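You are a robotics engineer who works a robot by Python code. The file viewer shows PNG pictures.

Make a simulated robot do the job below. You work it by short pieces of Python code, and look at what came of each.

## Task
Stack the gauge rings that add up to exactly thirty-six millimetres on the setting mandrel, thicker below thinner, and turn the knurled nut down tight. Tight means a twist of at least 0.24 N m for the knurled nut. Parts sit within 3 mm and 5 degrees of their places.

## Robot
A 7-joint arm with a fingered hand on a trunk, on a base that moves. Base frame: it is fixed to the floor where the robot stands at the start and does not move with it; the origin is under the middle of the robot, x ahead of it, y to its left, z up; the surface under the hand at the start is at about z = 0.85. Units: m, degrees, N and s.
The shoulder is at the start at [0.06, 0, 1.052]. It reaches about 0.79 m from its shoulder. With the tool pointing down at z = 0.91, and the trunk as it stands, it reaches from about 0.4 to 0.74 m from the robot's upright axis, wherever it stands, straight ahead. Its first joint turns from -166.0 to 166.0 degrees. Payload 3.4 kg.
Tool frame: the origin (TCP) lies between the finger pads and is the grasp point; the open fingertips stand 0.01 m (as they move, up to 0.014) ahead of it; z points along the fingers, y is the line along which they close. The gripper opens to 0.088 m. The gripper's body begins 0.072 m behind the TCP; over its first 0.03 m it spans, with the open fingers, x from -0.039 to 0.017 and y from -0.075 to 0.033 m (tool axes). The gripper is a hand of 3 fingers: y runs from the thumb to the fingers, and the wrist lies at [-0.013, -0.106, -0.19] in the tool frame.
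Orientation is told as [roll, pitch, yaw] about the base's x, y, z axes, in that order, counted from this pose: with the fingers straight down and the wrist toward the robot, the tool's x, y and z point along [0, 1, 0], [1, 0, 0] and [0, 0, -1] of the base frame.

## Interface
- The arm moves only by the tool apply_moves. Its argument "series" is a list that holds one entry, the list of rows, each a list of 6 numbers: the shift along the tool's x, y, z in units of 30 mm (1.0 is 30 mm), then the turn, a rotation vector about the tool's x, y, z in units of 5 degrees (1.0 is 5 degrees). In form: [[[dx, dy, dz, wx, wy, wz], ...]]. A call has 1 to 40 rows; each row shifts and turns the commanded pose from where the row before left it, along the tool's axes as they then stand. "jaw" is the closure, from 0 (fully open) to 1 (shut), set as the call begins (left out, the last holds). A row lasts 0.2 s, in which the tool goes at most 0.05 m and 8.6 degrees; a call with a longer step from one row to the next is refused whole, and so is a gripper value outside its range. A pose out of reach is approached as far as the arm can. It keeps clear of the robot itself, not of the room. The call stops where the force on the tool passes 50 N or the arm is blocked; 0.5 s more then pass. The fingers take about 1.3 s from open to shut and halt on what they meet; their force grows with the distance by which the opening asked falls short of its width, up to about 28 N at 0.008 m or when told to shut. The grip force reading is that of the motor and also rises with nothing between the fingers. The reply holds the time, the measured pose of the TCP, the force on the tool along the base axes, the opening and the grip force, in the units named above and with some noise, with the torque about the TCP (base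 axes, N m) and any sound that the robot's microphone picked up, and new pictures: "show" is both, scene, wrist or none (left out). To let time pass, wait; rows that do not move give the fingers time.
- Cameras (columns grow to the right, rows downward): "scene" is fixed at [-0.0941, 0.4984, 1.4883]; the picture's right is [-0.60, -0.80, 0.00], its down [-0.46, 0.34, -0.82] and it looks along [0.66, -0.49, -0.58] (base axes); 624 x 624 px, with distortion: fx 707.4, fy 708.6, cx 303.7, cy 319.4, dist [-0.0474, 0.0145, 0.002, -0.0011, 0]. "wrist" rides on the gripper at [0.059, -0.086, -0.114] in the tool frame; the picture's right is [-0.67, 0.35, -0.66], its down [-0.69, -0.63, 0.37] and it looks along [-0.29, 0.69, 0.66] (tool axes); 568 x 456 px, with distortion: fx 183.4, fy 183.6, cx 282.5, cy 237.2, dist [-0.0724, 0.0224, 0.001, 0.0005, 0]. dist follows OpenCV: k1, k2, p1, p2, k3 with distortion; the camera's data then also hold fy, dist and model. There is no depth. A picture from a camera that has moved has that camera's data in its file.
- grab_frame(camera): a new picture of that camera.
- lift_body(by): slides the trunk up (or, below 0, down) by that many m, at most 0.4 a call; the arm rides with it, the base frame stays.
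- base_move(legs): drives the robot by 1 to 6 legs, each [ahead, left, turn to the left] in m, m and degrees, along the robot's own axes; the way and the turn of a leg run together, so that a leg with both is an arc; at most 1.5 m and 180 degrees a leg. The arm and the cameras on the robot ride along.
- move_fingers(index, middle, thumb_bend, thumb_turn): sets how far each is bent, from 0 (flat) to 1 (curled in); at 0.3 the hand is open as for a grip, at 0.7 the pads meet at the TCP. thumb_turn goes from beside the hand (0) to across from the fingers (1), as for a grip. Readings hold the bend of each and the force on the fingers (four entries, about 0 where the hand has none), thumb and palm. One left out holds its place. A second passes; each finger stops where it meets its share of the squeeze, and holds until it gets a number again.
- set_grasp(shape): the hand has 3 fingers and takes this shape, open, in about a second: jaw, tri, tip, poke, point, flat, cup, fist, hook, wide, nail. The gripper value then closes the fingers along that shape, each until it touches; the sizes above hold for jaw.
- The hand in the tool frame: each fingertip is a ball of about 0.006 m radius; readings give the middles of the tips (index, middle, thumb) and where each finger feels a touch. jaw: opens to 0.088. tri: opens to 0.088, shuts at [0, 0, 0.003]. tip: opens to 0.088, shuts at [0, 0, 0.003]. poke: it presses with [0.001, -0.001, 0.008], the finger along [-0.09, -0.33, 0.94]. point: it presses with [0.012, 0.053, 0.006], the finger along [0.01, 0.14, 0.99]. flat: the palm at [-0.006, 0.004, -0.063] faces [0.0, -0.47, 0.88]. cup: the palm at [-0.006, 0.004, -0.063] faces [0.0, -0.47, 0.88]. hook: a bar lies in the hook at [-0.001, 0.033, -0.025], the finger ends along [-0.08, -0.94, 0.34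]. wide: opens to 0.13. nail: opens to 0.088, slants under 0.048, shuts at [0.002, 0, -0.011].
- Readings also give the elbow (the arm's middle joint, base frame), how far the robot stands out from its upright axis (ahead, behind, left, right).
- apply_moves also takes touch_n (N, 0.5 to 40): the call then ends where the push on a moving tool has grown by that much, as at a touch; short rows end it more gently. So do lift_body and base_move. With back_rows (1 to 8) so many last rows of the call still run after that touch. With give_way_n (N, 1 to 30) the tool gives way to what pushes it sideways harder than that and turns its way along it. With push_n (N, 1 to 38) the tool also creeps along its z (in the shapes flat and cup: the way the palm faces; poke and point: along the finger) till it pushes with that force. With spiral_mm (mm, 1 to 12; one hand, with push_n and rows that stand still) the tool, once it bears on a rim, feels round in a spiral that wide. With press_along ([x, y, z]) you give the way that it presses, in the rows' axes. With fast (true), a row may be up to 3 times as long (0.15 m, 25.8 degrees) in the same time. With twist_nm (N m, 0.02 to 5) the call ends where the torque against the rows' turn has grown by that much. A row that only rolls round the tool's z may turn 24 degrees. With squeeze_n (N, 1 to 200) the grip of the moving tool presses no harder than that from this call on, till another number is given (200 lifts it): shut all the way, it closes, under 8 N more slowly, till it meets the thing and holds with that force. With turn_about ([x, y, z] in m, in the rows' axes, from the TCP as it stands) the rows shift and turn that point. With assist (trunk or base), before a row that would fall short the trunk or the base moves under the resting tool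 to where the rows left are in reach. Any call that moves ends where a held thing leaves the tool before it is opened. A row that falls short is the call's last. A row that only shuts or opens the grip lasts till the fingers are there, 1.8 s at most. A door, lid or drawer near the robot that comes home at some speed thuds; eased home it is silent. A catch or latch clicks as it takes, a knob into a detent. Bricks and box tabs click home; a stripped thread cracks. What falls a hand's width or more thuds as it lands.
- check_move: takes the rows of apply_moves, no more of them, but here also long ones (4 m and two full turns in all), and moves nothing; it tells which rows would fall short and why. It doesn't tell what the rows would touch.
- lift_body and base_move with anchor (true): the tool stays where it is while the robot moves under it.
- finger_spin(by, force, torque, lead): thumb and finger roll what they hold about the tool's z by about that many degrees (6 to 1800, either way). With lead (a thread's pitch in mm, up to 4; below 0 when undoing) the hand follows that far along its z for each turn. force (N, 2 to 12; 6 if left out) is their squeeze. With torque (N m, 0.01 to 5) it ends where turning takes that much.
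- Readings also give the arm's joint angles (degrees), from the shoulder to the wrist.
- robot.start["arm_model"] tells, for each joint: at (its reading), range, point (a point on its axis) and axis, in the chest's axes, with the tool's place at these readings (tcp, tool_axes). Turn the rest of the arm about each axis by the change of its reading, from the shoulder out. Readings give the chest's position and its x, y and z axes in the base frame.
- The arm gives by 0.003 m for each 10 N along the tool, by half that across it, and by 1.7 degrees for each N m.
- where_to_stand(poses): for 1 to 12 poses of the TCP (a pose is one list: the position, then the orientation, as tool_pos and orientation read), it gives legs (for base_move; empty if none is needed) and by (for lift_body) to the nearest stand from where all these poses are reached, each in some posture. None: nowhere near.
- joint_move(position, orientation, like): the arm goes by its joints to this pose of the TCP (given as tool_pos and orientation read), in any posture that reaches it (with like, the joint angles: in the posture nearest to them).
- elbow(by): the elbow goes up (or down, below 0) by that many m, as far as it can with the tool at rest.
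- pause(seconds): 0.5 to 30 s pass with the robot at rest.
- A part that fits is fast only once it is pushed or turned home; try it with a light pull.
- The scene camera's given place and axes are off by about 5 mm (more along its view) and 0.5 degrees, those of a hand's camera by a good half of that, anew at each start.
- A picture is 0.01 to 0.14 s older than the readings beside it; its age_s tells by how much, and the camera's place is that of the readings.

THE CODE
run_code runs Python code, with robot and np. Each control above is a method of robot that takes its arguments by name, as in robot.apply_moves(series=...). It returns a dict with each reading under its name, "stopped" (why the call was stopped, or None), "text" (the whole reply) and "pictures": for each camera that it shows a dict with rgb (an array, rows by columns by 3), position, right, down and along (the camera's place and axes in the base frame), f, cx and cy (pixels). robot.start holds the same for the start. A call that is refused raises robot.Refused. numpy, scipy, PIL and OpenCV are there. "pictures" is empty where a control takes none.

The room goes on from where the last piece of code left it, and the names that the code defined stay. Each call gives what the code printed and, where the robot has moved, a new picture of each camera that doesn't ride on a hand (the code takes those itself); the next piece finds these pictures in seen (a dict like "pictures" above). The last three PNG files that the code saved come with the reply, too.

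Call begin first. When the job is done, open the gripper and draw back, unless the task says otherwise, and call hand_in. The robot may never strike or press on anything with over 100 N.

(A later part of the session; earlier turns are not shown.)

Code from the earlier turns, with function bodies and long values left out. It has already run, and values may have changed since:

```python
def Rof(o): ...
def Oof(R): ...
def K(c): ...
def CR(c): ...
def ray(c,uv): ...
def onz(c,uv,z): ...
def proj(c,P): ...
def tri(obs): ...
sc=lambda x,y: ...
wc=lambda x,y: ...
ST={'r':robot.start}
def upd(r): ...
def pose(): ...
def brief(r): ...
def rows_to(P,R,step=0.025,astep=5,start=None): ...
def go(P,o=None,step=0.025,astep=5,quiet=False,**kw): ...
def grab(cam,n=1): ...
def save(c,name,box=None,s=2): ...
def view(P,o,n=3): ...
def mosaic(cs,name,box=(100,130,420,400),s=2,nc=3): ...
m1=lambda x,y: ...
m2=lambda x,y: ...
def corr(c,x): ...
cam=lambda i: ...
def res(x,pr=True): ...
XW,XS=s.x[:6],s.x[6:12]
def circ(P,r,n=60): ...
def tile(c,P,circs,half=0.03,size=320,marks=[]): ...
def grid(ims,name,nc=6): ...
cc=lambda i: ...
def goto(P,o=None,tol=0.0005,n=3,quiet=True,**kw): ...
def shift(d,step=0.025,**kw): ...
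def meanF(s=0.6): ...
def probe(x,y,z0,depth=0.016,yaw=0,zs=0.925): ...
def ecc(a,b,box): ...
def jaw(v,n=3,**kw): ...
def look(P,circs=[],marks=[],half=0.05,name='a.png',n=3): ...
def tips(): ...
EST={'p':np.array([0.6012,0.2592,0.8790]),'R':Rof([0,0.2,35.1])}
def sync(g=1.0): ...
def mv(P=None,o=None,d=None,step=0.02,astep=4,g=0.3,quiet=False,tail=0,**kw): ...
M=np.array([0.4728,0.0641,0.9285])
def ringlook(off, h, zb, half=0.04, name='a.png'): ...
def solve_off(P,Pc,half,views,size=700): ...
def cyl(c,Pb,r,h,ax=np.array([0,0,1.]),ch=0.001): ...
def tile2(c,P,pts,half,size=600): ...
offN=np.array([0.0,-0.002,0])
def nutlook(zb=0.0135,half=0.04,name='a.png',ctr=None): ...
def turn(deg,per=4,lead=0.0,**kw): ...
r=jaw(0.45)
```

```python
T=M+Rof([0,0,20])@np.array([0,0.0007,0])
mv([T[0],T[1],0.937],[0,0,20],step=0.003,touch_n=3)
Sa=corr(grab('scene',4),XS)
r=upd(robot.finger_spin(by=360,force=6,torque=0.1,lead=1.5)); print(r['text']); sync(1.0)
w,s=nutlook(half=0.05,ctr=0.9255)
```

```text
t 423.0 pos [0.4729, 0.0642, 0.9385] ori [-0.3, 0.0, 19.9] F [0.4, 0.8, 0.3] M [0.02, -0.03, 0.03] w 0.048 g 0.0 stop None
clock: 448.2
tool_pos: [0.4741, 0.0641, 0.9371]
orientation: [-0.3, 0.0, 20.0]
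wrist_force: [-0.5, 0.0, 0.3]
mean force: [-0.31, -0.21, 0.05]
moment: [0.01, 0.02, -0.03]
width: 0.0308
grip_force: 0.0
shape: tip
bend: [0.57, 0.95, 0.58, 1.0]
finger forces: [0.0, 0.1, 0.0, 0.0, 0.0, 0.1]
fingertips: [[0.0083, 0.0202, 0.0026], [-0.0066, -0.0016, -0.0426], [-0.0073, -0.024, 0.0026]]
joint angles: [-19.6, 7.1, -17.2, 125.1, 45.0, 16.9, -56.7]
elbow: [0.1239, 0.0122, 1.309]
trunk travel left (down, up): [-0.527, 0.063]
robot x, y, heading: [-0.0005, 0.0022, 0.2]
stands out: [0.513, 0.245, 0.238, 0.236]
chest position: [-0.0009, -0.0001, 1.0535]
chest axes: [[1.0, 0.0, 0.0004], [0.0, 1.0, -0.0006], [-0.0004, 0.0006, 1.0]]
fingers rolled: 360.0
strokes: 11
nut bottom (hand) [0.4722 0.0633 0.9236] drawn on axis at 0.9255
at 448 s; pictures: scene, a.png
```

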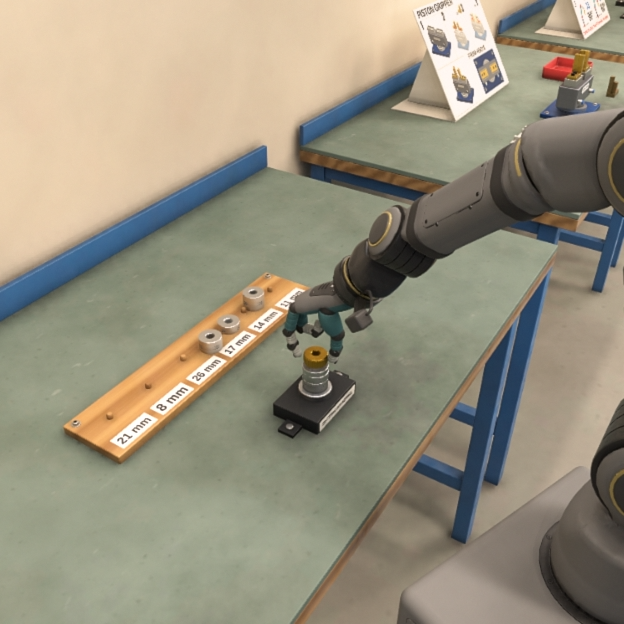

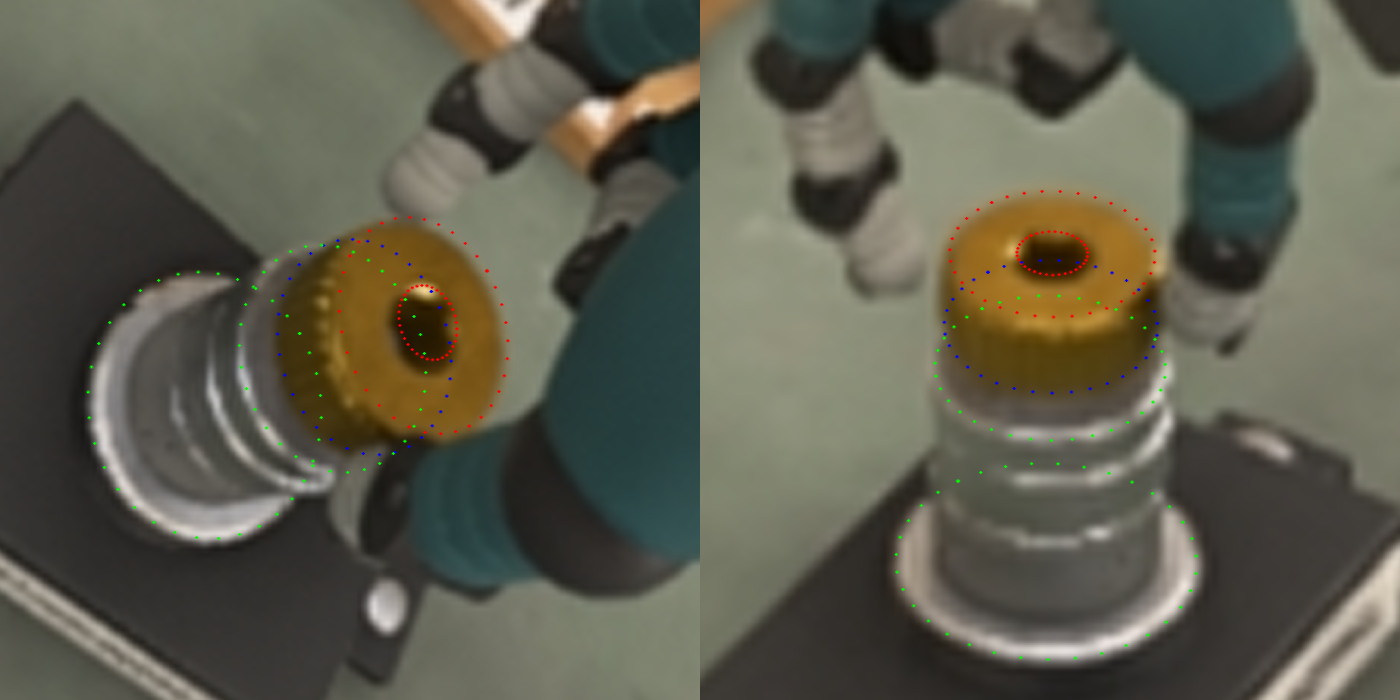

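```python
r=upd(robot.finger_spin(by=900,force=6,torque=0.1,lead=1.5)); print(r['text']); sync(1.0)
w,s=nutlook(half=0.05,ctr=0.919)
```

```text
clock: 504.0
tool_pos: [0.4742, 0.0642, 0.9333]
orientation: [-0.3, 0.0, 20.0]
wrist_force: [-0.1, 1.1, 0.4]
mean force: [-1.1, -0.7, 0.16]
moment: [0.0, -0.03, 0.0]
width: 0.0302
grip_force: 0.1
shape: tip
bend: [0.56, 0.95, 0.59, 1.0]
finger forces: [0.0, 0.1, 0.0, 0.1, 0.0, 0.0]
fingertips: [[0.0077, 0.0213, 0.003], [-0.0066, -0.0016, -0.0426], [-0.0089, -0.0226, 0.0032]]
joint angles: [-18.9, 7.6, -16.5, 125.3, 47.1, 16.4, -58.8]
elbow: [0.1255, 0.0119, 1.309]
trunk travel left (down, up): [-0.527, 0.063]
robot x, y, heading: [-0.0005, 0.0022, 0.2]
stands out: [0.513, 0.245, 0.238, 0.237]
chest position: [-0.0009, -0.0, 1.0535]
chest axes: [[1.0, 0.0, 0.0004], [0.0, 1.0, -0.0006], [-0.0004, 0.0006, 1.0]]
fingers rolled: 900.0
strokes: 27
nut bottom (hand) [0.4723 0.0634 0.9198] drawn on axis at 0.919
at 504 s; pictures: scene, a.png
```

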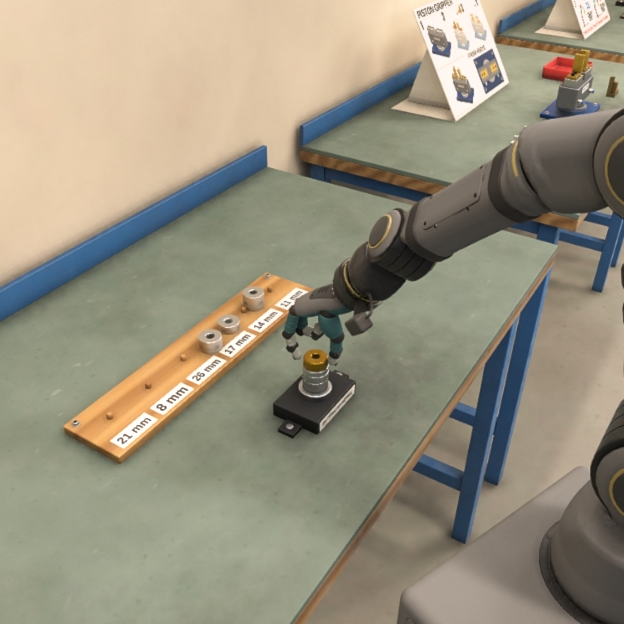

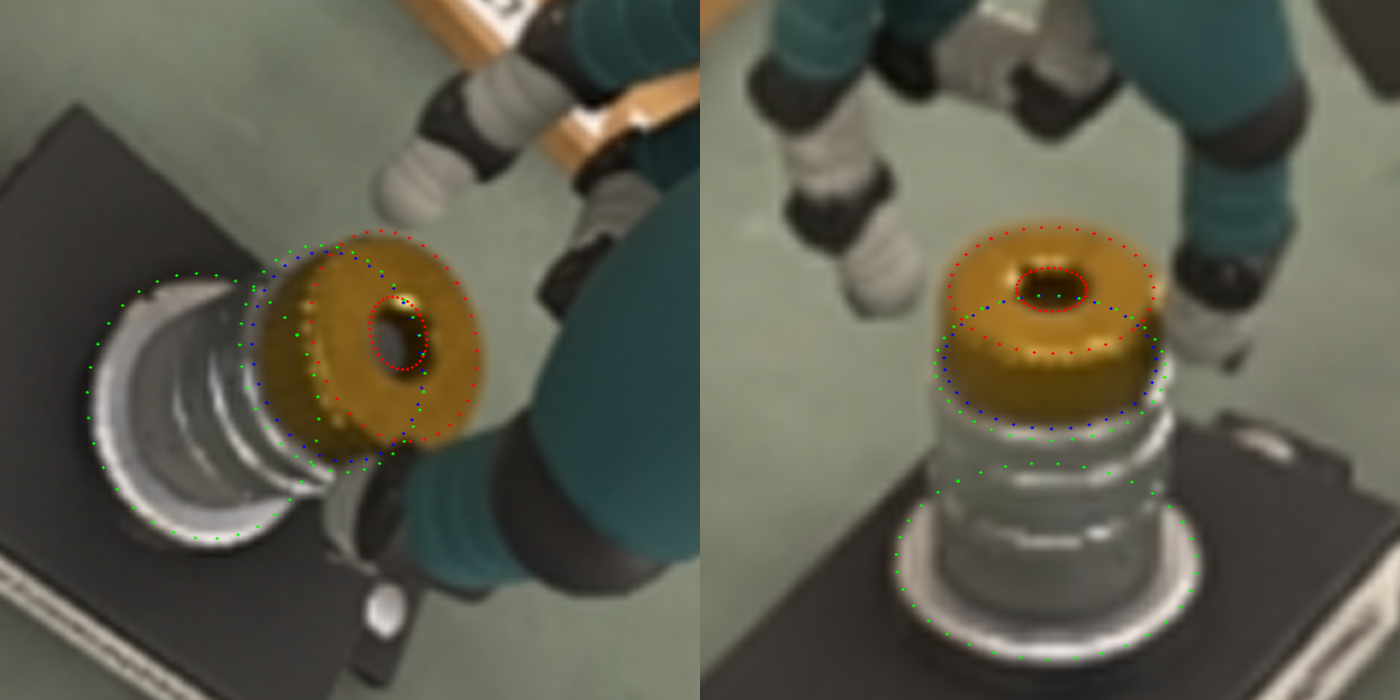

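```python
mv(d=[-0.0005,0,-0.001],step=0.001)
r=upd(robot.finger_spin(by=540,force=6,torque=0.1,lead=1.5)); print(r['text']); sync(1.0)
w,s=nutlook(half=0.05,ctr=0.919)
```

```text
t 504.9 pos [0.4729, 0.0663, 0.932] ori [-0.3, -0.1, 19.9] F [-0.6, 0.3, 0.0] M [-0.01, 0.0, 0.02] w 0.0339 g 0.1 stop None
clock: 536.9
tool_pos: [0.4735, 0.0659, 0.9293]
orientation: [-0.1, 0.4, 166.5]
wrist_force: [0.0, -1.4, -0.1]
mean force: [0.12, 0.14, 0.3]
moment: [0.01, 0.03, -0.01]
width: 0.0354
grip_force: 0.1
shape: tip
bend: [0.53, 0.93, 0.53, 1.0]
finger forces: [0.0, 0.1, 0.0, 0.1, 0.0, 0.0]
fingertips: [[-0.0001, 0.0241, 0.0039], [-0.0082, -0.0033, -0.0394], [-0.0001, -0.0252, 0.0026]]
joint angles: [-3.5, 48.7, 3.8, 62.3, 9.6, 103.6, -160.3]
elbow: [0.2756, 0.019, 1.202]
trunk travel left (down, up): [-0.527, 0.063]
robot x, y, heading: [-0.0005, 0.0022, 0.2]
stands out: [0.628, 0.245, 0.238, 0.236]
chest position: [-0.0004, -0.0, 1.0535]
chest axes: [[1.0, 0.0, -0.0001], [0.0, 1.0, -0.0006], [0.0001, 0.0006, 1.0]]
fingers rolled: 68.0
strokes: 4
stopped: the twist at the wrist rose to the torque asked for
nut bottom (hand) [0.4755 0.0654 0.9158] drawn on axis at 0.919
at 537 s; pictures: scene, a.png
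```

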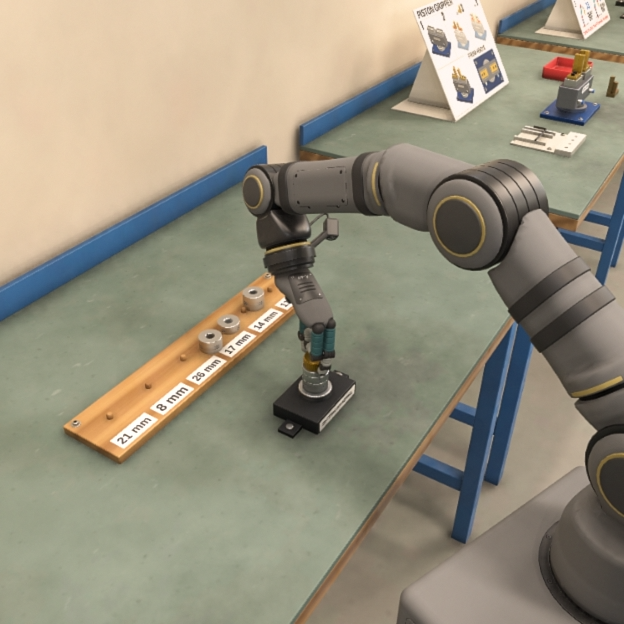

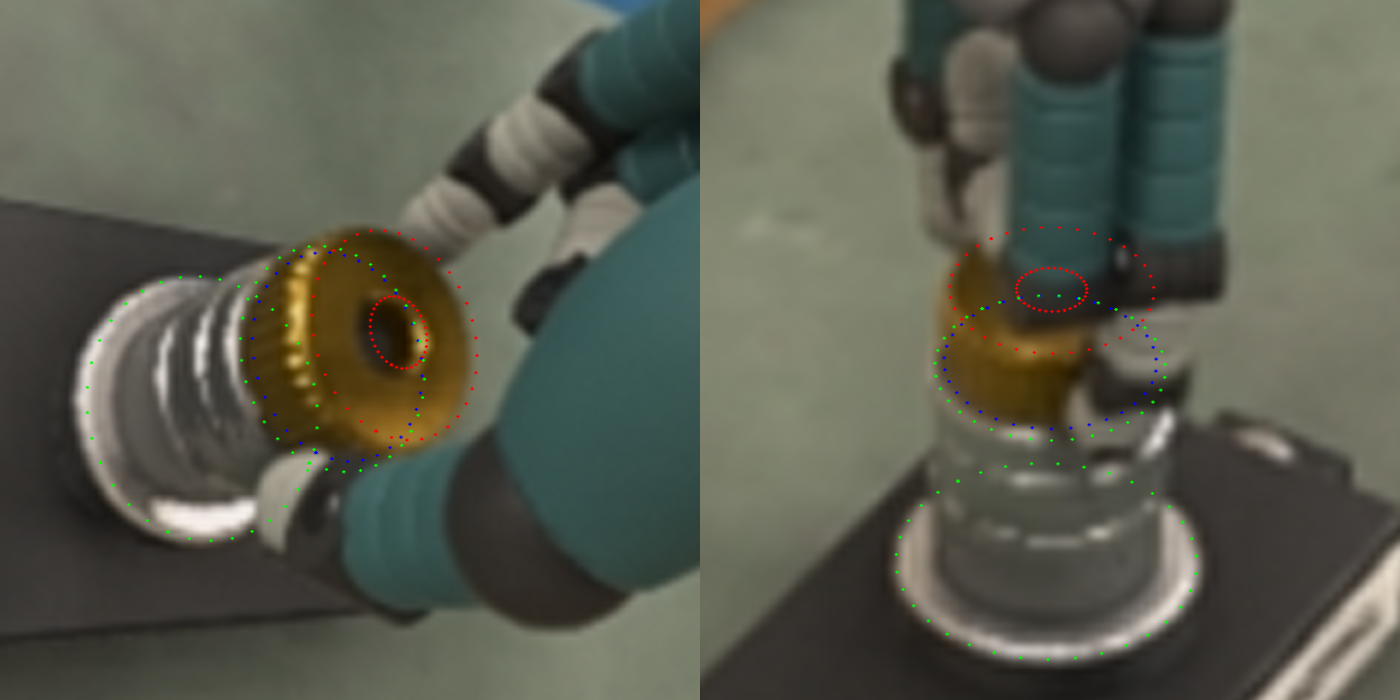

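```python
r=jaw(0.42); mv(d=[0,0,0.035],step=0.007)
oT=[0,0,80]
T=M-Rof(oT)@offN
mv([T[0],T[1],0.965],oT)
upd(robot.set_grasp(shape='tri')); r=jaw(0.45); 
mv([T[0],T[1],0.945],oT,step=0.004)
r=mv([T[0],T[1],0.930],oT,step=0.002,touch_n=3); print(r['text'])
w,s=nutlook(half=0.05,ctr=0.919)
```

```text
t 539.7 pos [0.4733, 0.0655, 0.9636] ori [-0.2, 0.4, 166.5] F [-0.1, -0.1, -0.1] M [-0.02, 0.01, -0.02] w 0.0511 g 0.0 stop None
t 544.7 pos [0.4708, 0.0637, 0.9634] ori [0.1, 0.0, 80.1] F [0.0, 0.0, -0.6] M [0.01, 0.0, 0.0] w 0.0511 g 0.0 stop None
t 548.8 pos [0.4726, 0.0649, 0.9473] ori [0.2, 0.0, 80.2] F [-0.7, -0.2, 0.0] M [-0.03, -0.02, -0.02] w 0.049 g 0.0 stop None
t 550.8 pos [0.4717, 0.0676, 0.9291] ori [0.1, 0.0, 80.2] F [0.6, -0.4, -0.5] M [-0.02, -0.02, 0.02] w 0.049 g 0.0 stop None
clock: 550.8
tool_pos: [0.4717, 0.0676, 0.9291]
orientation: [0.1, 0.0, 80.2]
wrist_force: [0.6, -0.4, -0.5]
moment: [-0.02, -0.02, 0.02]
width: 0.049
grip_force: 0.0
shape: tri
bend: [0.48, 0.48, 0.47, 1.0]
finger forces: [0.0, 0.1, 0.1, 0.0, 0.0, 0.0]
fingertips: [[0.0074, 0.0293, 0.0036], [-0.008, 0.0301, 0.0032], [-0.0007, -0.0295, 0.003]]
joint angles: [2.1, 24.6, -4.2, 101.9, 46.0, 60.4, -112.1]
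elbow: [0.1986, -0.0076, 1.2765]
joints allow a turn about the tool's z of: [60.0, -130.0]
trunk travel left (down, up): [-0.527, 0.063]
robot x, y, heading: [-0.0005, 0.0022, 0.2]
stands out: [0.523, 0.245, 0.238, 0.236]
chest position: [-0.0006, -0.0001, 1.0532]
chest axes: [[1.0, 0.0, 0.0001], [0.0, 1.0, -0.0005], [-0.0001, 0.0005, 1.0]]
nut bottom (hand) [0.4724 0.0646 0.9162] drawn on axis at 0.919
at 551 s; pictures: scene, a.png
```

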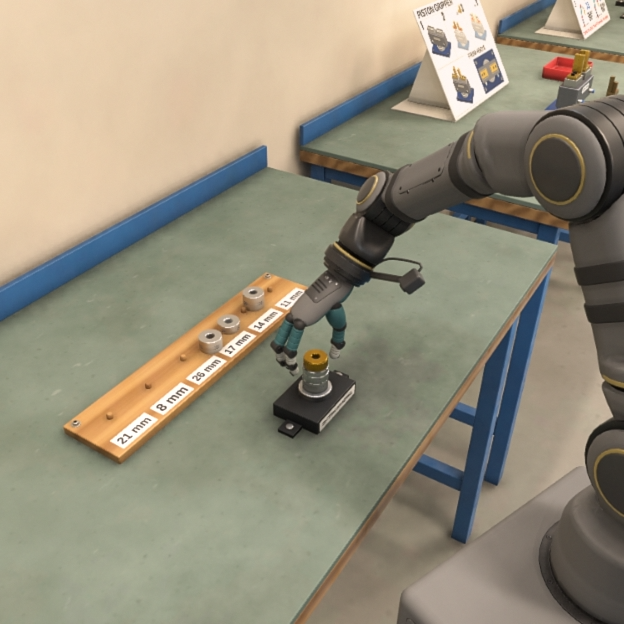

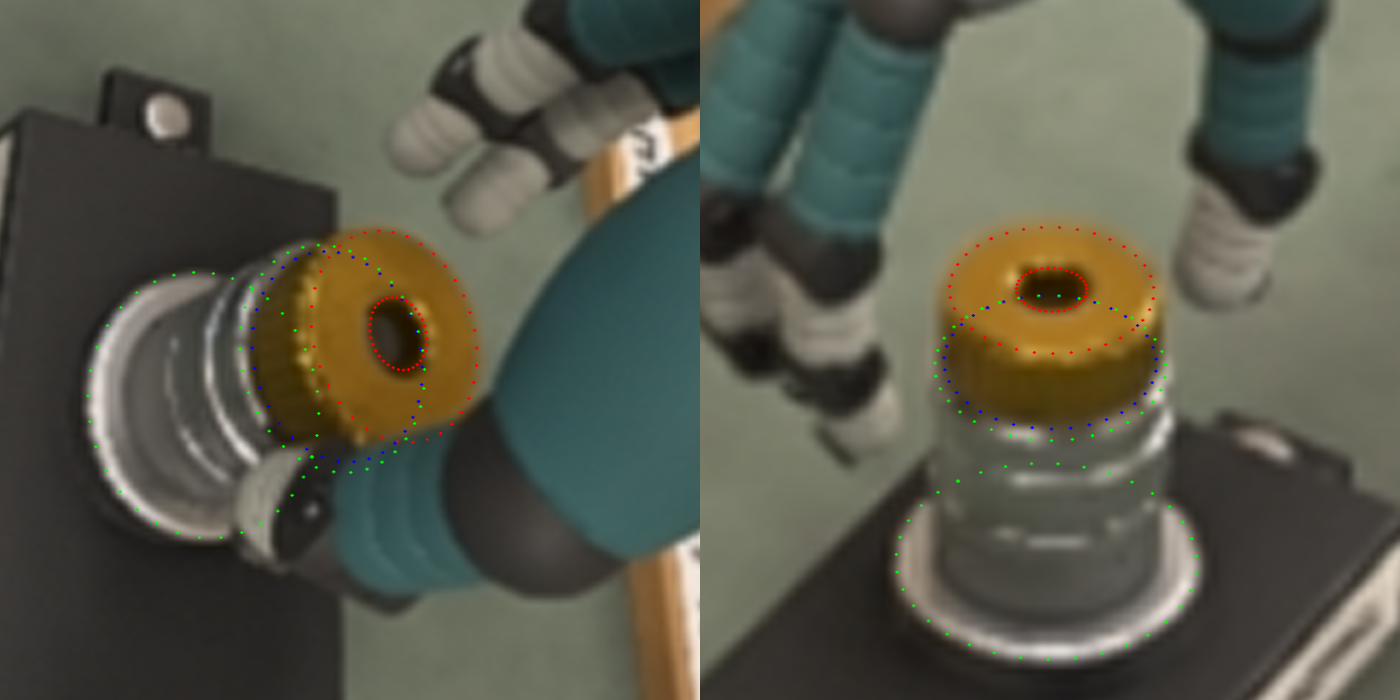

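```python
def wrench(n=6):
    Fs=[];Ms=[]
    for i in range(n):
        r=upd(robot.pause(seconds=0.5)); Fs.append(r.get('mean force',r['wrist_force'])); Ms.append(r['moment'])
    F_=np.mean(Fs,0);M_=np.mean(Ms,0); arm=EST['R']@(-offN)
    Mz=M_[2]+np.cross(arm,F_)[2]
    print('   F',np.round(F_,1),'M',np.round(M_,3),'Mz about axis %.3f'%Mz,'yaw',r['orientation'][2],'g',r['grip_force'],r['fingertips'])
    return F_,Mz
F0,M0=wrench(8)
mv(d=[0,0,0.0005])
r=jaw(1.0,n=10,squeeze_n=200); brief(r); print(r.get('touch'),r['finger forces'])
wrench()
for i in range(6):
    r=turn(3,per=1,twist_nm=0.2)
    if 'sound' in r: print(r['sound'])
    F_,Mz=wrench(4)
    if Mz-M0>0.30 or np.linalg.norm(F_)>12: break
```

```text
F [ 0.1  0.2 -0.1] M [-0.003  0.005 -0.005] Mz about axis -0.005 yaw 80.2 g 0.0 [[0.0074, 0.0293, 0.0036], [-0.008, 0.0301, 0.0032], [-0.0007, -0.0295, 0.003]]
t 555.1 pos [0.4718, 0.0675, 0.9292] ori [0.1, 0.0, 80.2] F [-0.3, -0.1, -0.7] M [0.01, -0.02, -0.01] w 0.049 g 0.1 stop None
t 558.3 pos [0.4731, 0.0659, 0.9297] ori [0.0, -0.1, 80.0] F [0.3, -2.0, 0.5] M [-0.01, -0.04, -0.1] w 0.0163 g 28.4 stop None
[[0.0082, 0.0094, 0.0034], [-0.0048, 0.0111, 0.0036], [0.0, -0.0178, 0.0026]] [12.4, 13.5, 0.1, 0.0, 27.2, 0.1]
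   F [-0.6 -2.   0. ] M [ 0.02  -0.025 -0.03 ] Mz about axis -0.029 yaw 80.5 g 28.1 [[0.0071, 0.0108, 0.003], [-0.0075, 0.0134, 0.0025], [0.0002, -0.0211, 0.0028]]
t 562.3 pos [0.4706, 0.066, 0.9298] ori [0.2, -0.1, 77.5] F [-4.3, -1.1, 0.3] M [0.04, 0.02, 0.21] w 0.0168 g 28.2 stop None
   F [-4.5 -1.1 -0.2] M [ 0.028 -0.     0.213] Mz about axis 0.221 yaw 77.4 g 28.3 [[0.0063, 0.0122, 0.0029], [-0.004, 0.0139, 0.0027], [-0.0001, -0.0219, 0.0022]]
t 565.5 pos [0.4731, 0.0679, 0.9303] ori [0.0, 0.1, 74.4] F [-1.1, 0.4, 0.2] M [0.04, -0.01, 0.23] w 0.016 g 27.8 stop None
   F [0.8 0.4 0.2] M [ 0.07  -0.01   0.168] Mz about axis 0.166 yaw 74.3 g 27.8 [[0.0105, 0.0111, 0.0027], [-0.0062, 0.0142, 0.0032], [0.0012, -0.0211, 0.0025]]
t 568.5 pos [0.4727, 0.0662, 0.9298] ori [0.0, -0.2, 71.3] F [1.1, 3.0, 0.6] M [0.09, -0.03, 0.32] w 0.016 g 28.4 stop None
   F [ 0.3  2.5 -0.3] M [ 0.062 -0.018  0.262] Mz about axis 0.264 yaw 71.2 g 28.1 [[0.0091, 0.0115, 0.0034], [-0.0062, 0.0142, 0.0032], [0.0014, -0.0209, 0.0018]]
t 571.4 pos [0.4727, 0.0661, 0.9298] ori [0.2, -0.3, 68.8] F [-0.7, 2.2, 0.5] M [0.04, -0.04, 0.27] w 0.016 g 27.4 stop None
   F [-1.9  2.4 -0. ] M [0.06  0.008 0.245] Mz about axis 0.250 yaw 68.5 g 28.3 [[0.0082, 0.012, 0.003], [-0.0071, 0.015, 0.003], [0.0013, -0.0211, 0.0019]]
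t 574.4 pos [0.4734, 0.0662, 0.929] ori [0.2, -0.3, 65.4] F [-2.8, 1.6, 0.5] M [0.06, -0.04, 0.27] w 0.0161 g 28.1 stop None
   F [-1.9  0.6  0.2] M [ 0.05 -0.02  0.26] Mz about axis 0.264 yaw 65.5 g 28.3 [[0.0068, 0.0126, 0.0032], [-0.0098, 0.0131, 0.0013], [0.0015, -0.0217, 0.0019]]
t 577.5 pos [0.4729, 0.0657, 0.9296] ori [0.0, -0.3, 62.1] F [3.1, 0.1, -0.3] M [0.01, -0.05, 0.17] w 0.0158 g 28.3 stop None
   F [3.8 0.  0.5] M [ 0.07  -0.062  0.06 ] Mz about axis 0.053 yaw 61.7 g 28.0 [[0.0089, 0.0137, 0.0043], [-0.0061, 0.0132, 0.003], [0.0002, -0.0206, 0.0021]]
at 580 s; pictures: scene
```

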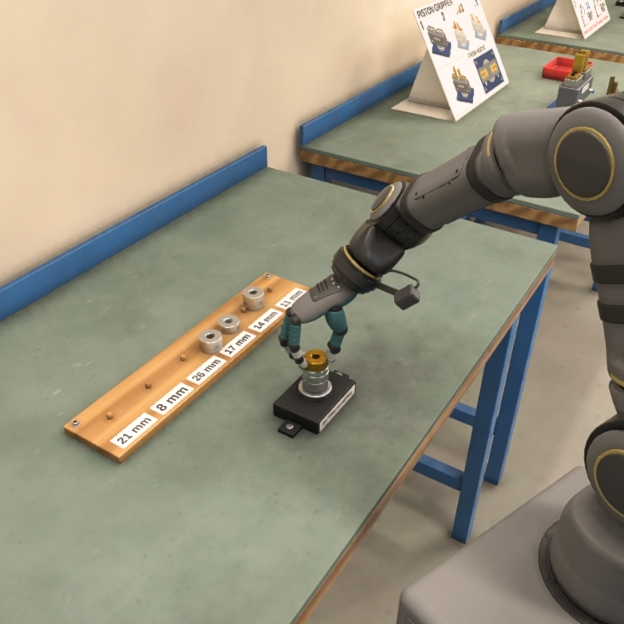

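```python
print(r['text'])
wrench(6)
w,s=nutlook(half=0.035,ctr=0.919)
```

```text
clock: 577.5
tool_pos: [0.4729, 0.0657, 0.9296]
orientation: [0.0, -0.3, 62.1]
wrist_force: [3.1, 0.1, -0.3]
moment: [0.01, -0.05, 0.17]
width: 0.0158
grip_force: 28.3
shape: tri
bend: [0.64, 0.65, 0.55, 1.0]
finger forces: [17.0, 15.0, 0.0, 0.0, 26.4, 0.0]
fingertips: [[0.0094, 0.0121, 0.0026], [-0.0102, 0.0127, 0.0033], [0.0005, -0.0203, 0.0013]]
touch: [[0.0076, 0.0095, 0.0032], [-0.0073, 0.0103, 0.0041], [0.0011, -0.0167, 0.0012]]
joint angles: [0.9, 18.5, -5.0, 111.1, 52.0, 47.7, -103.0]
elbow: [0.1758, -0.0045, 1.2894]
joints allow a turn about the tool's z of: [40.0, -150.0]
trunk travel left (down, up): [-0.527, 0.063]
robot x, y, heading: [-0.0005, 0.0022, 0.2]
stands out: [0.511, 0.245, 0.238, 0.236]
chest position: [-0.0005, -0.0002, 1.0533]
chest axes: [[1.0, 0.0, 0.0], [0.0, 1.0, -0.0005], [0.0, 0.0005, 1.0]]
   F [ 5.8 -0.6  0. ] M [ 0.018 -0.097 -0.035] Mz about axis -0.046 yaw 61.6 g 27.6 [[0.0085, 0.0125, 0.0028], [-0.0068, 0.0152, 0.0028], [0.001, -0.0209, 0.0026]]
nut bottom (hand) [0.472  0.064  0.9161] drawn on axis at 0.919
at 583 s; pictures: scene, a.png
```

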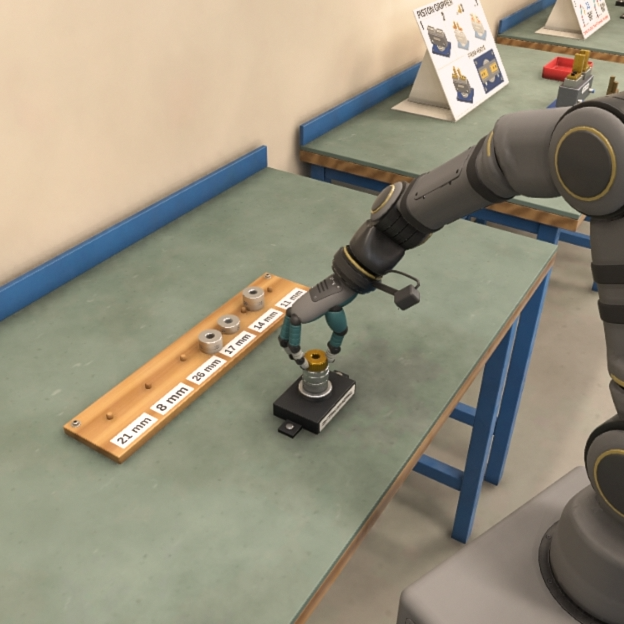

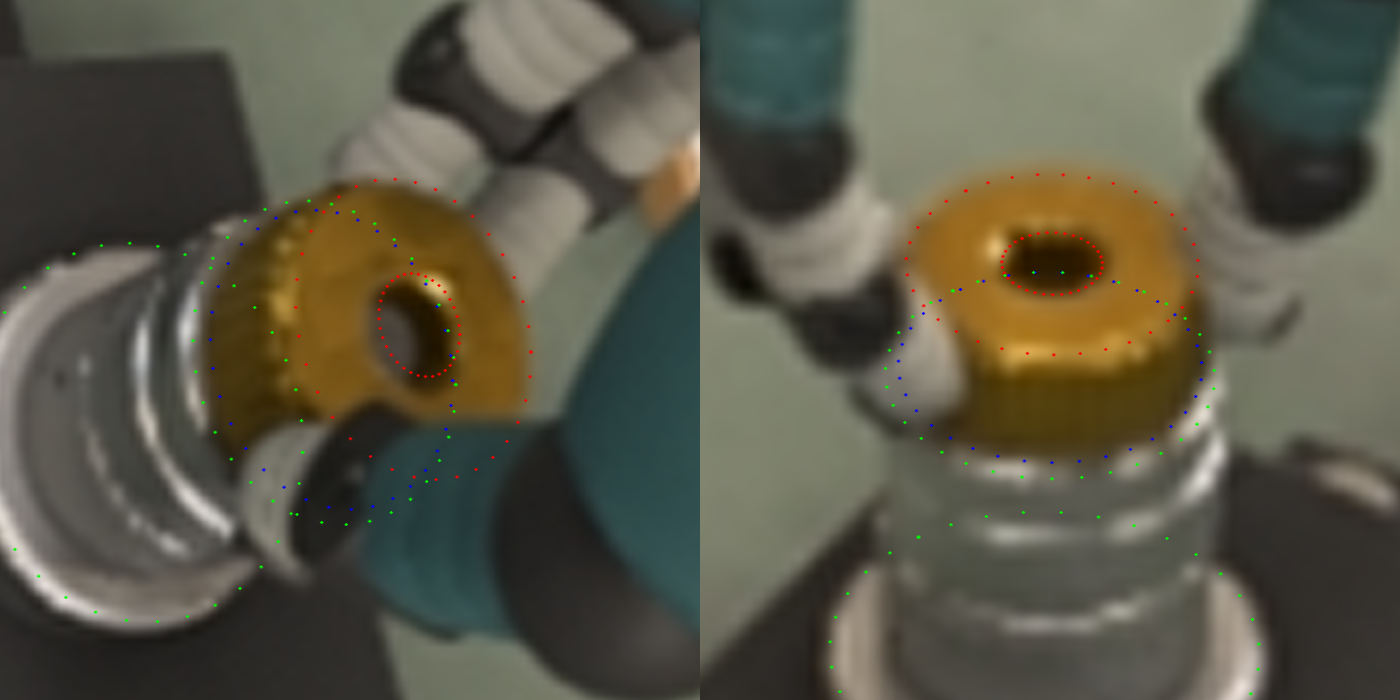

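```python
r=jaw(0.48,n=4); brief(r)
oT=[0,0,100]; T=M-Rof(oT)@offN
mv([T[0],T[1],0.9298],oT,astep=3)
r=jaw(1.0,n=7,squeeze_n=200); brief(r); print(r.get('touch'),r['finger forces'])
r=turn(36,per=1.5,twist_nm=0.34); print(r['text'])
wrench(3)
```

```text
t 585.4 pos [0.4748, 0.0651, 0.9297] ori [-0.2, -0.4, 61.6] F [0.4, -0.2, -1.0] M [-0.04, 0.0, 0.02] w 0.0453 g 0.1 stop None
t 588.5 pos [0.4735, 0.065, 0.9292] ori [-0.2, 0.3, 100.0] F [0.0, -0.1, 0.4] M [0.0, 0.02, 0.02] w 0.0453 g 0.1 stop None
t 592.2 pos [0.4735, 0.0645, 0.9297] ori [0.0, 0.2, 99.9] F [0.0, -0.1, -0.2] M [0.03, 0.01, 0.02] w 0.0204 g 19.5 stop None
[[0.0061, 0.0122, 0.0025], [-0.0056, 0.0111, 0.0026], [-0.0004, -0.0168, 0.0021]] [8.9, 6.4, 0.0, 0.1, 16.8, 0.0]
t 599.5 pos [0.48, 0.0621, 0.9291] ori [-0.2, 0.0, 63.3] F [12.2, -5.0, -0.2] M [0.08, -0.05, -0.09] w 0.0159 g 28.1 stop None
clock: 599.5
tool_pos: [0.48, 0.0621, 0.9291]
orientation: [-0.2, 0.0, 63.3]
wrist_force: [12.2, -5.0, -0.2]
moment: [0.08, -0.05, -0.09]
width: 0.0159
grip_force: 28.1
shape: tri
bend: [0.62, 0.7, 0.6, 1.0]
finger forces: [13.6, 7.8, 0.0, 0.0, 20.4, 0.0]
fingertips: [[0.0084, 0.0153, 0.0034], [-0.0082, 0.0085, 0.0015], [-0.0052, -0.0162, 0.0006]]
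touch: [[0.0082, 0.0122, 0.0026], [-0.0052, 0.006, 0.0052], [-0.0028, -0.0132, 0.0005]]
joint angles: [2.5, 19.6, -3.6, 109.0, 50.4, 48.6, -102.8]
elbow: [0.182, -0.0076, 1.2897]
joints allow a turn about the tool's z of: [40.0, -140.0]
trunk travel left (down, up): [-0.527, 0.063]
robot x, y, heading: [-0.0005, 0.0022, 0.2]
stands out: [0.514, 0.245, 0.237, 0.237]
chest position: [0.0014, 0.0001, 1.0524]
chest axes: [[1.0, 0.0, -0.0015], [0.0, 1.0, 0.0001], [0.0015, -0.0001, 1.0]]
   F [12.2 -4.9  0. ] M [ 0.06  -0.083 -0.077] Mz about axis -0.103 yaw 63.3 g 27.9 [[0.0084, 0.0153, 0.0034], [-0.0074, 0.0076, 0.0012], [-0.0052, -0.0162, 0.0006]]
at 601 s; pictures: scene
```

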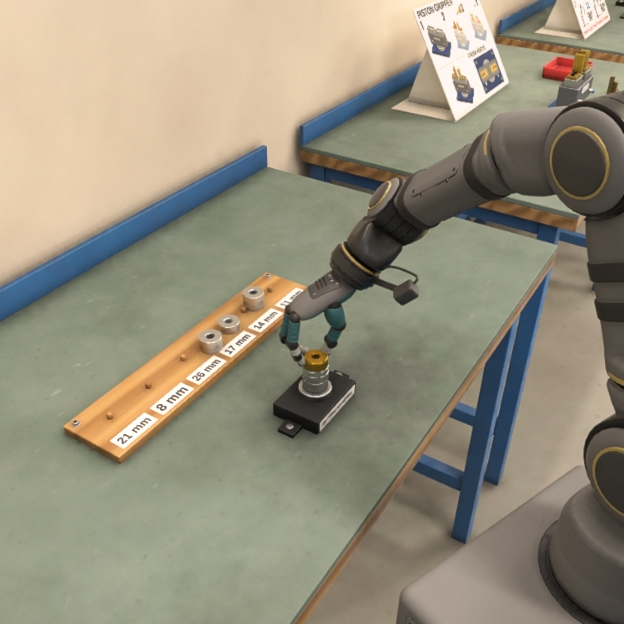

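```python
r=jaw(0.42,n=4); brief(r); sync(1.0)
mv(d=[0,0,0.03],step=0.006)
T=M-Rof([0,0,60])@offN
mv([T[0],T[1],0.96],[0,0,60])
w,s=nutlook(half=0.05,ctr=0.919)
```

```text
t 604.6 pos [0.4814, 0.061, 0.9287] ori [-0.5, -0.2, 63.1] F [-0.3, 1.2, 1.2] M [-0.01, 0.02, 0.02] w 0.0514 g 0.1 stop None
t 606.2 pos [0.4741, 0.0667, 0.9604] ori [0.2, 0.2, 63.9] F [-0.5, 0.0, 0.9] M [0.0, 0.0, 0.01] w 0.0514 g 0.1 stop None
t 606.9 pos [0.4687, 0.0686, 0.9625] ori [0.1, 0.2, 60.6] F [-0.9, -0.9, -0.2] M [0.01, 0.0, 0.01] w 0.0514 g 0.0 stop None
nut bottom (hand) [0.4713 0.0649 0.9473] drawn on axis at 0.919
at 607 s; pictures: scene, a.png
```

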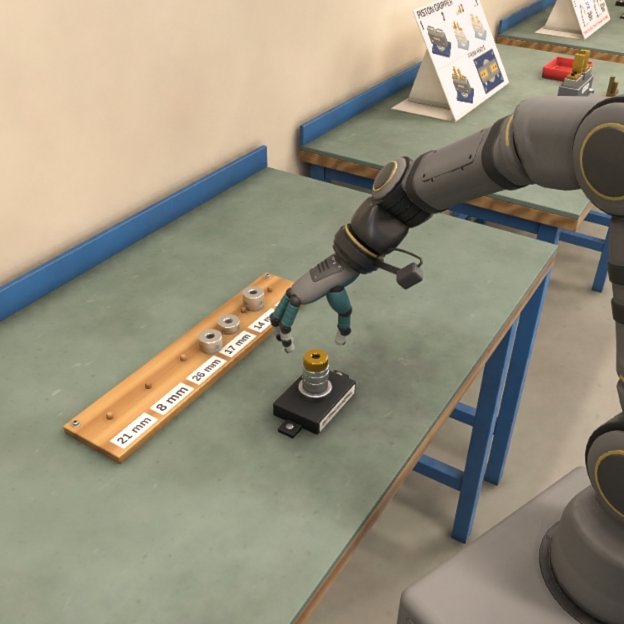

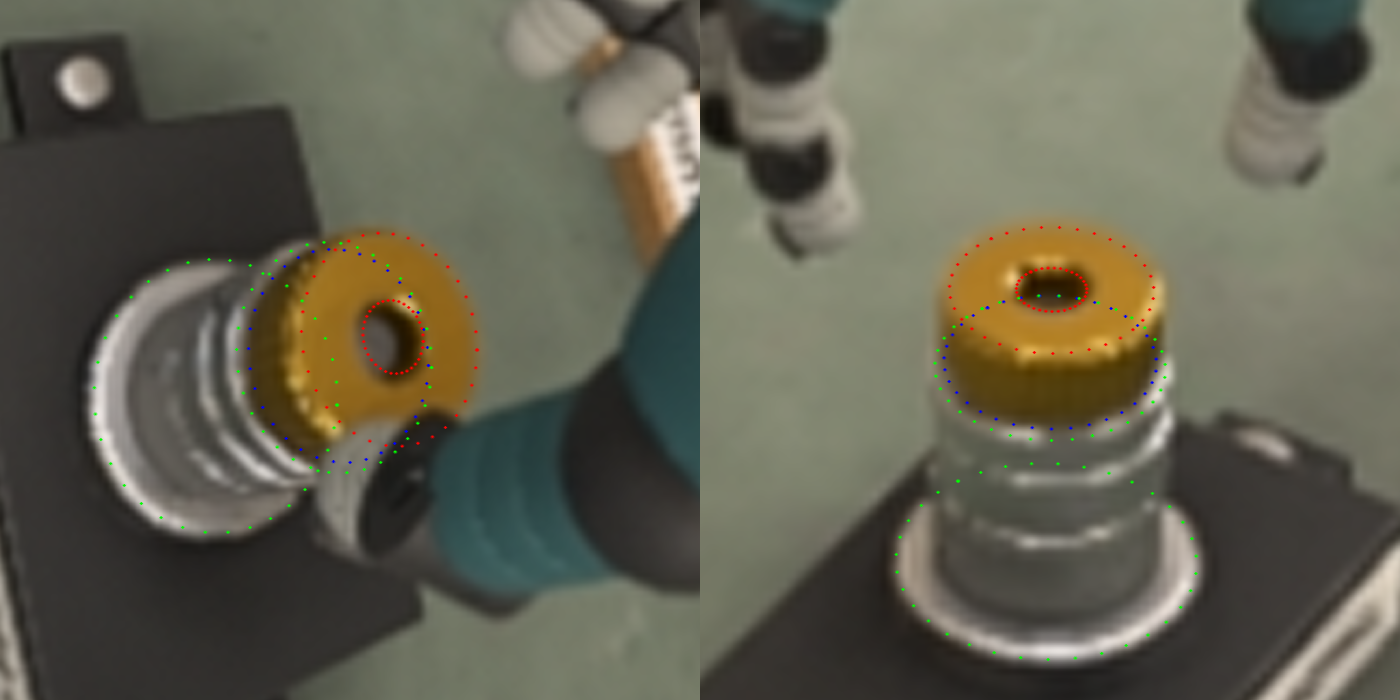

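```python
sync(0.7)
upd(robot.set_grasp(shape='tip')); r=jaw(0.45)
oT=[0,0,70]; T=M+Rof(oT)@np.array([0,0.0007,0])
mv([T[0],T[1],0.955],oT,g=0.5); mv([T[0],T[1],0.948],oT,g=0.5); mv([T[0],T[1],0.940],oT,step=0.003,touch_n=3)
mv([T[0],T[1],0.9295],oT,step=0.002,touch_n=3)
w,s=nutlook(half=0.05,ctr=0.919,name='b.png')
r=upd(robot.finger_spin(by=90,force=12,torque=0.32,lead=1.5)); print(r['text']); sync(1.0)
w,s=nutlook(half=0.05,ctr=0.919)
```

```text
t 610.5 pos [0.4728, 0.0667, 0.9544] ori [0.3, 0.3, 70.2] F [0.6, 0.1, -0.4] M [0.04, 0.05, -0.01] w 0.0495 g 0.1 stop None
t 611.2 pos [0.4727, 0.0643, 0.9465] ori [0.2, -0.1, 69.9] F [0.7, -0.6, 0.0] M [0.0, -0.02, 0.06] w 0.0495 g 0.1 stop None
t 612.2 pos [0.4723, 0.0673, 0.9417] ori [0.2, 0.0, 69.9] F [-0.2, -0.3, 0.3] M [0.03, 0.01, -0.01] w 0.0495 g 0.0 stop None
t 613.8 pos [0.4723, 0.0663, 0.9287] ori [0.3, 0.0, 69.9] F [-0.3, 0.5, 0.0] M [-0.01, -0.01, 0.0] w 0.0495 g 0.1 stop None
nut bottom (hand) [0.4721 0.0633 0.9158] drawn on axis at 0.919
clock: 638.0
tool_pos: [0.4737, 0.0641, 0.93]
orientation: [-0.4, 0.2, 89.3]
wrist_force: [-0.3, 0.8, 0.1]
mean force: [-0.47, 0.18, -0.59]
moment: [-0.02, -0.01, 0.0]
width: 0.0337
grip_force: 0.0
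shape: tip
bend: [0.55, 0.93, 0.54, 1.0]
finger forces: [0.1, 0.1, 0.0, 0.1, 0.0, 0.0]
fingertips: [[-0.0003, 0.0216, 0.0028], [-0.0075, -0.0025, -0.0401], [0.0005, -0.0238, 0.0014]]
joint angles: [6.1, 27.6, 0.5, 97.0, 40.9, 65.3, -116.0]
elbow: [0.2095, -0.0176, 1.2672]
trunk travel left (down, up): [-0.527, 0.063]
robot x, y, heading: [-0.0005, 0.0022, 0.2]
stands out: [0.532, 0.245, 0.238, 0.236]
chest position: [-0.0004, 0.0012, 1.0529]
chest axes: [[1.0, 0.0, 0.0001], [0.0, 1.0, -0.0005], [-0.0001, 0.0005, 1.0]]
fingers rolled: 90.0
strokes: 4
nut bottom (hand) [0.4738 0.0621 0.9165] drawn on axis at 0.919
at 638 s; pictures: scene, b.png, a.png
```

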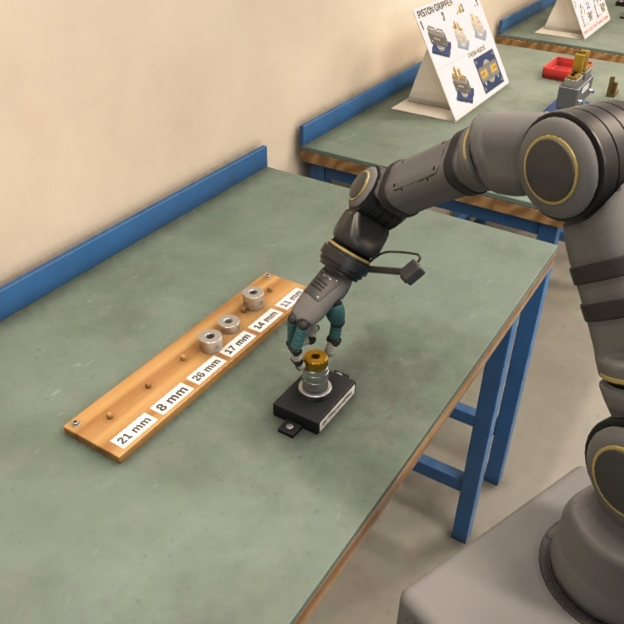

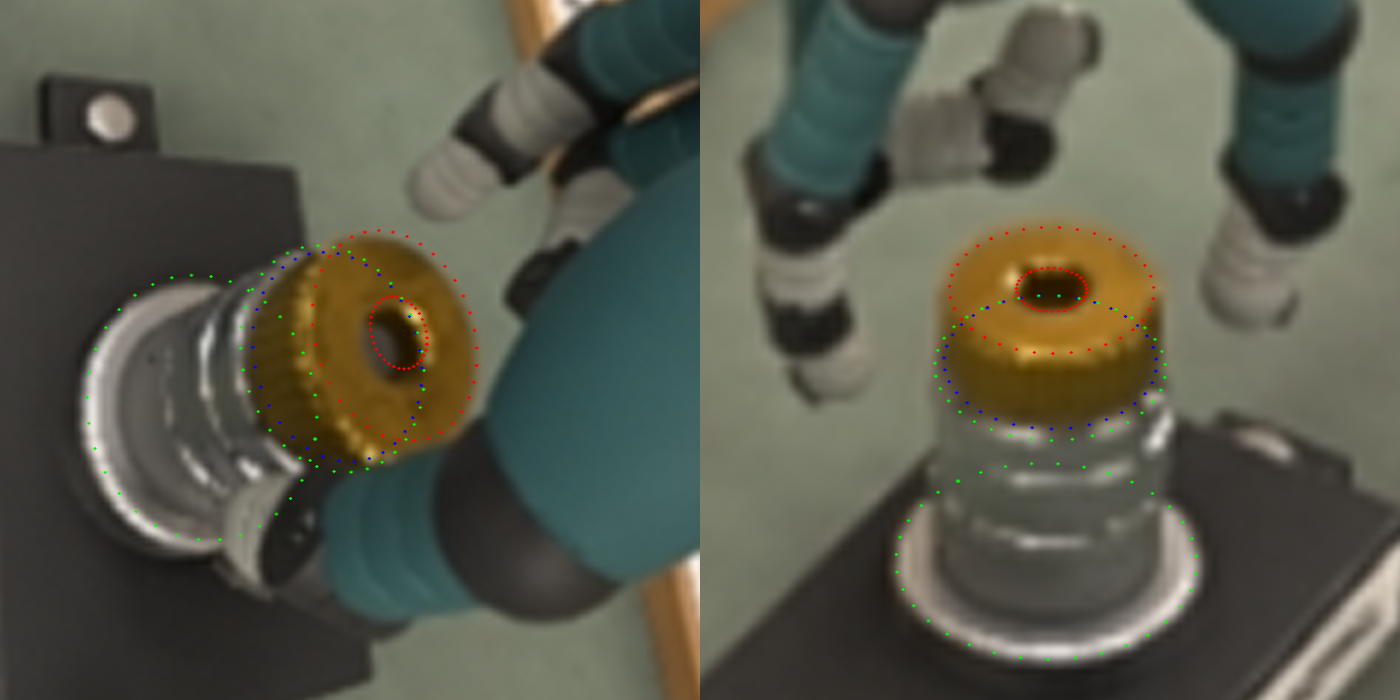

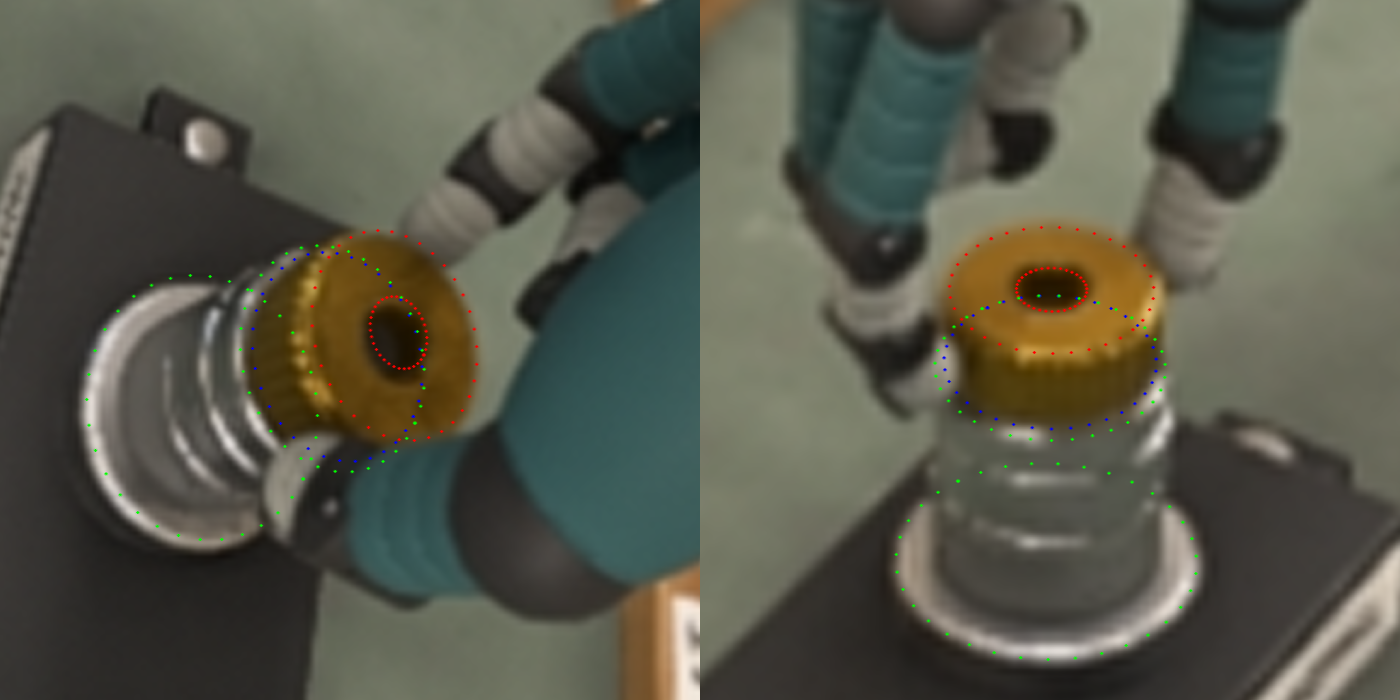

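```python
r=jaw(0.5,n=2)
offN=np.array([0,-0.001,0])
oT=[0,0,90]; T=M-Rof(oT)@offN
mv([T[0],T[1],0.9295],oT)
r=jaw(1.0,n=12,squeeze_n=200); brief(r); print(r.get('touch'),r['finger forces'])
LOG=[]
def rec(r):
    c=corr(grab('wrist',2),XW); LOG.append((r,c))
    print('yaw',r['orientation'][2],'pos',r['tool_pos'],'F',r['wrist_force'],'Mz',r['moment'][2],r['finger forces'],r['fingertips'][0],r['fingertips'][2],r['stopped'],r.get('sound'))
rec(r)
for i in range(8):
    r=upd(robot.apply_moves(series=[[[0,0,0,0,0,0.4]]],turn_about=[0,-0.001,0])); rec(r)
    if r['moment'][2]>0.36 or np.linalg.norm(r['wrist_force'])>9: break
r=jaw(0.5,n=3); sync(1.0); brief(r)
c=LOG[0][1]; u=proj(c,[M[0],M[1],0.926])[0].astype(int)
mosaic([c for _,c in LOG],'a.png',box=(u[0]-30,u[1]-30,u[0]+30,u[1]+30),s=7,nc=5)
```

```text
t 639.6 pos [0.4728, 0.0654, 0.9295] ori [0.1, 0.0, 89.9] F [-0.1, 0.3, 0.0] M [0.0, 0.02, -0.01] w 0.0431 g 0.0 stop None
t 643.2 pos [0.4725, 0.0657, 0.929] ori [0.2, 0.0, 89.9] F [-0.1, -0.1, -0.9] M [-0.05, 0.04, 0.07] w 0.0201 g 28.2 stop None
[[0.0001, 0.0119, 0.0025], None, [0.0004, -0.019, 0.002]] [26.3, 0.0, 0.0, 0.0, 26.6, 0.1]
yaw 89.9 pos [0.4725, 0.0657, 0.929] F [-0.1, -0.1, -0.9] Mz 0.07 [26.3, 0.0, 0.0, 0.0, 26.6, 0.1] [-0.0004, 0.0145, 0.003] [0.0002, -0.0206, 0.002] None None
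yaw 88.2 pos [0.4719, 0.0658, 0.9293] F [0.2, 0.3, -0.2] Mz 0.08 [27.1, 0.0, 0.1, 0.0, 26.7, 0.1] [-0.0004, 0.0145, 0.003] [-0.0007, -0.0211, 0.0012] None None
yaw 86.2 pos [0.4718, 0.0657, 0.9294] F [0.0, 2.2, 0.1] Mz 0.12 [28.1, 0.0, 0.1, 0.0, 26.2, 0.0] [-0.0002, 0.0154, 0.0027] [-0.0014, -0.0207, 0.0017] None None
yaw 84.2 pos [0.4715, 0.0656, 0.9294] F [1.0, 2.0, 0.5] Mz 0.15 [28.0, 0.0, 0.1, 0.0, 27.2, 0.0] [-0.0002, 0.0154, 0.0027] [-0.0019, -0.0199, 0.0019] None None
yaw 82.2 pos [0.472, 0.0657, 0.9291] F [1.0, -1.4, 1.0] Mz 0.21 [27.3, 0.1, 0.1, 0.1, 28.2, 0.0] [0.0017, 0.0158, 0.0031] [-0.0024, -0.0206, 0.0013] None None
yaw 80.3 pos [0.4718, 0.0656, 0.9291] F [0.8, 1.7, 0.4] Mz 0.31 [30.6, 0.0, 0.0, 0.1, 28.7, 0.0] [0.0017, 0.0158, 0.0031] [-0.002, -0.0201, 0.0022] None None
yaw 78.5 pos [0.4721, 0.0654, 0.9292] F [0.4, 2.4, 1.0] Mz 0.33 [30.9, 0.0, 0.0, 0.0, 27.9, 0.0] [0.0017, 0.0158, 0.0031] [-0.002, -0.0201, 0.0022] None None
yaw 76.6 pos [0.4718, 0.0641, 0.93] F [-1.2, 0.9, 1.1] Mz 0.39 [30.5, 0.0, 0.0, 0.0, 28.4, 0.0] [0.0017, 0.0158, 0.0031] [-0.0018, -0.0198, 0.0026] None None
t 651.0 pos [0.472, 0.0636, 0.9297] ori [0.1, -0.1, 76.0] F [1.1, 0.8, -0.1] M [0.03, -0.02, -0.01] w 0.0443 g 0.1 stop None
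at 651 s; pictures: scene
```

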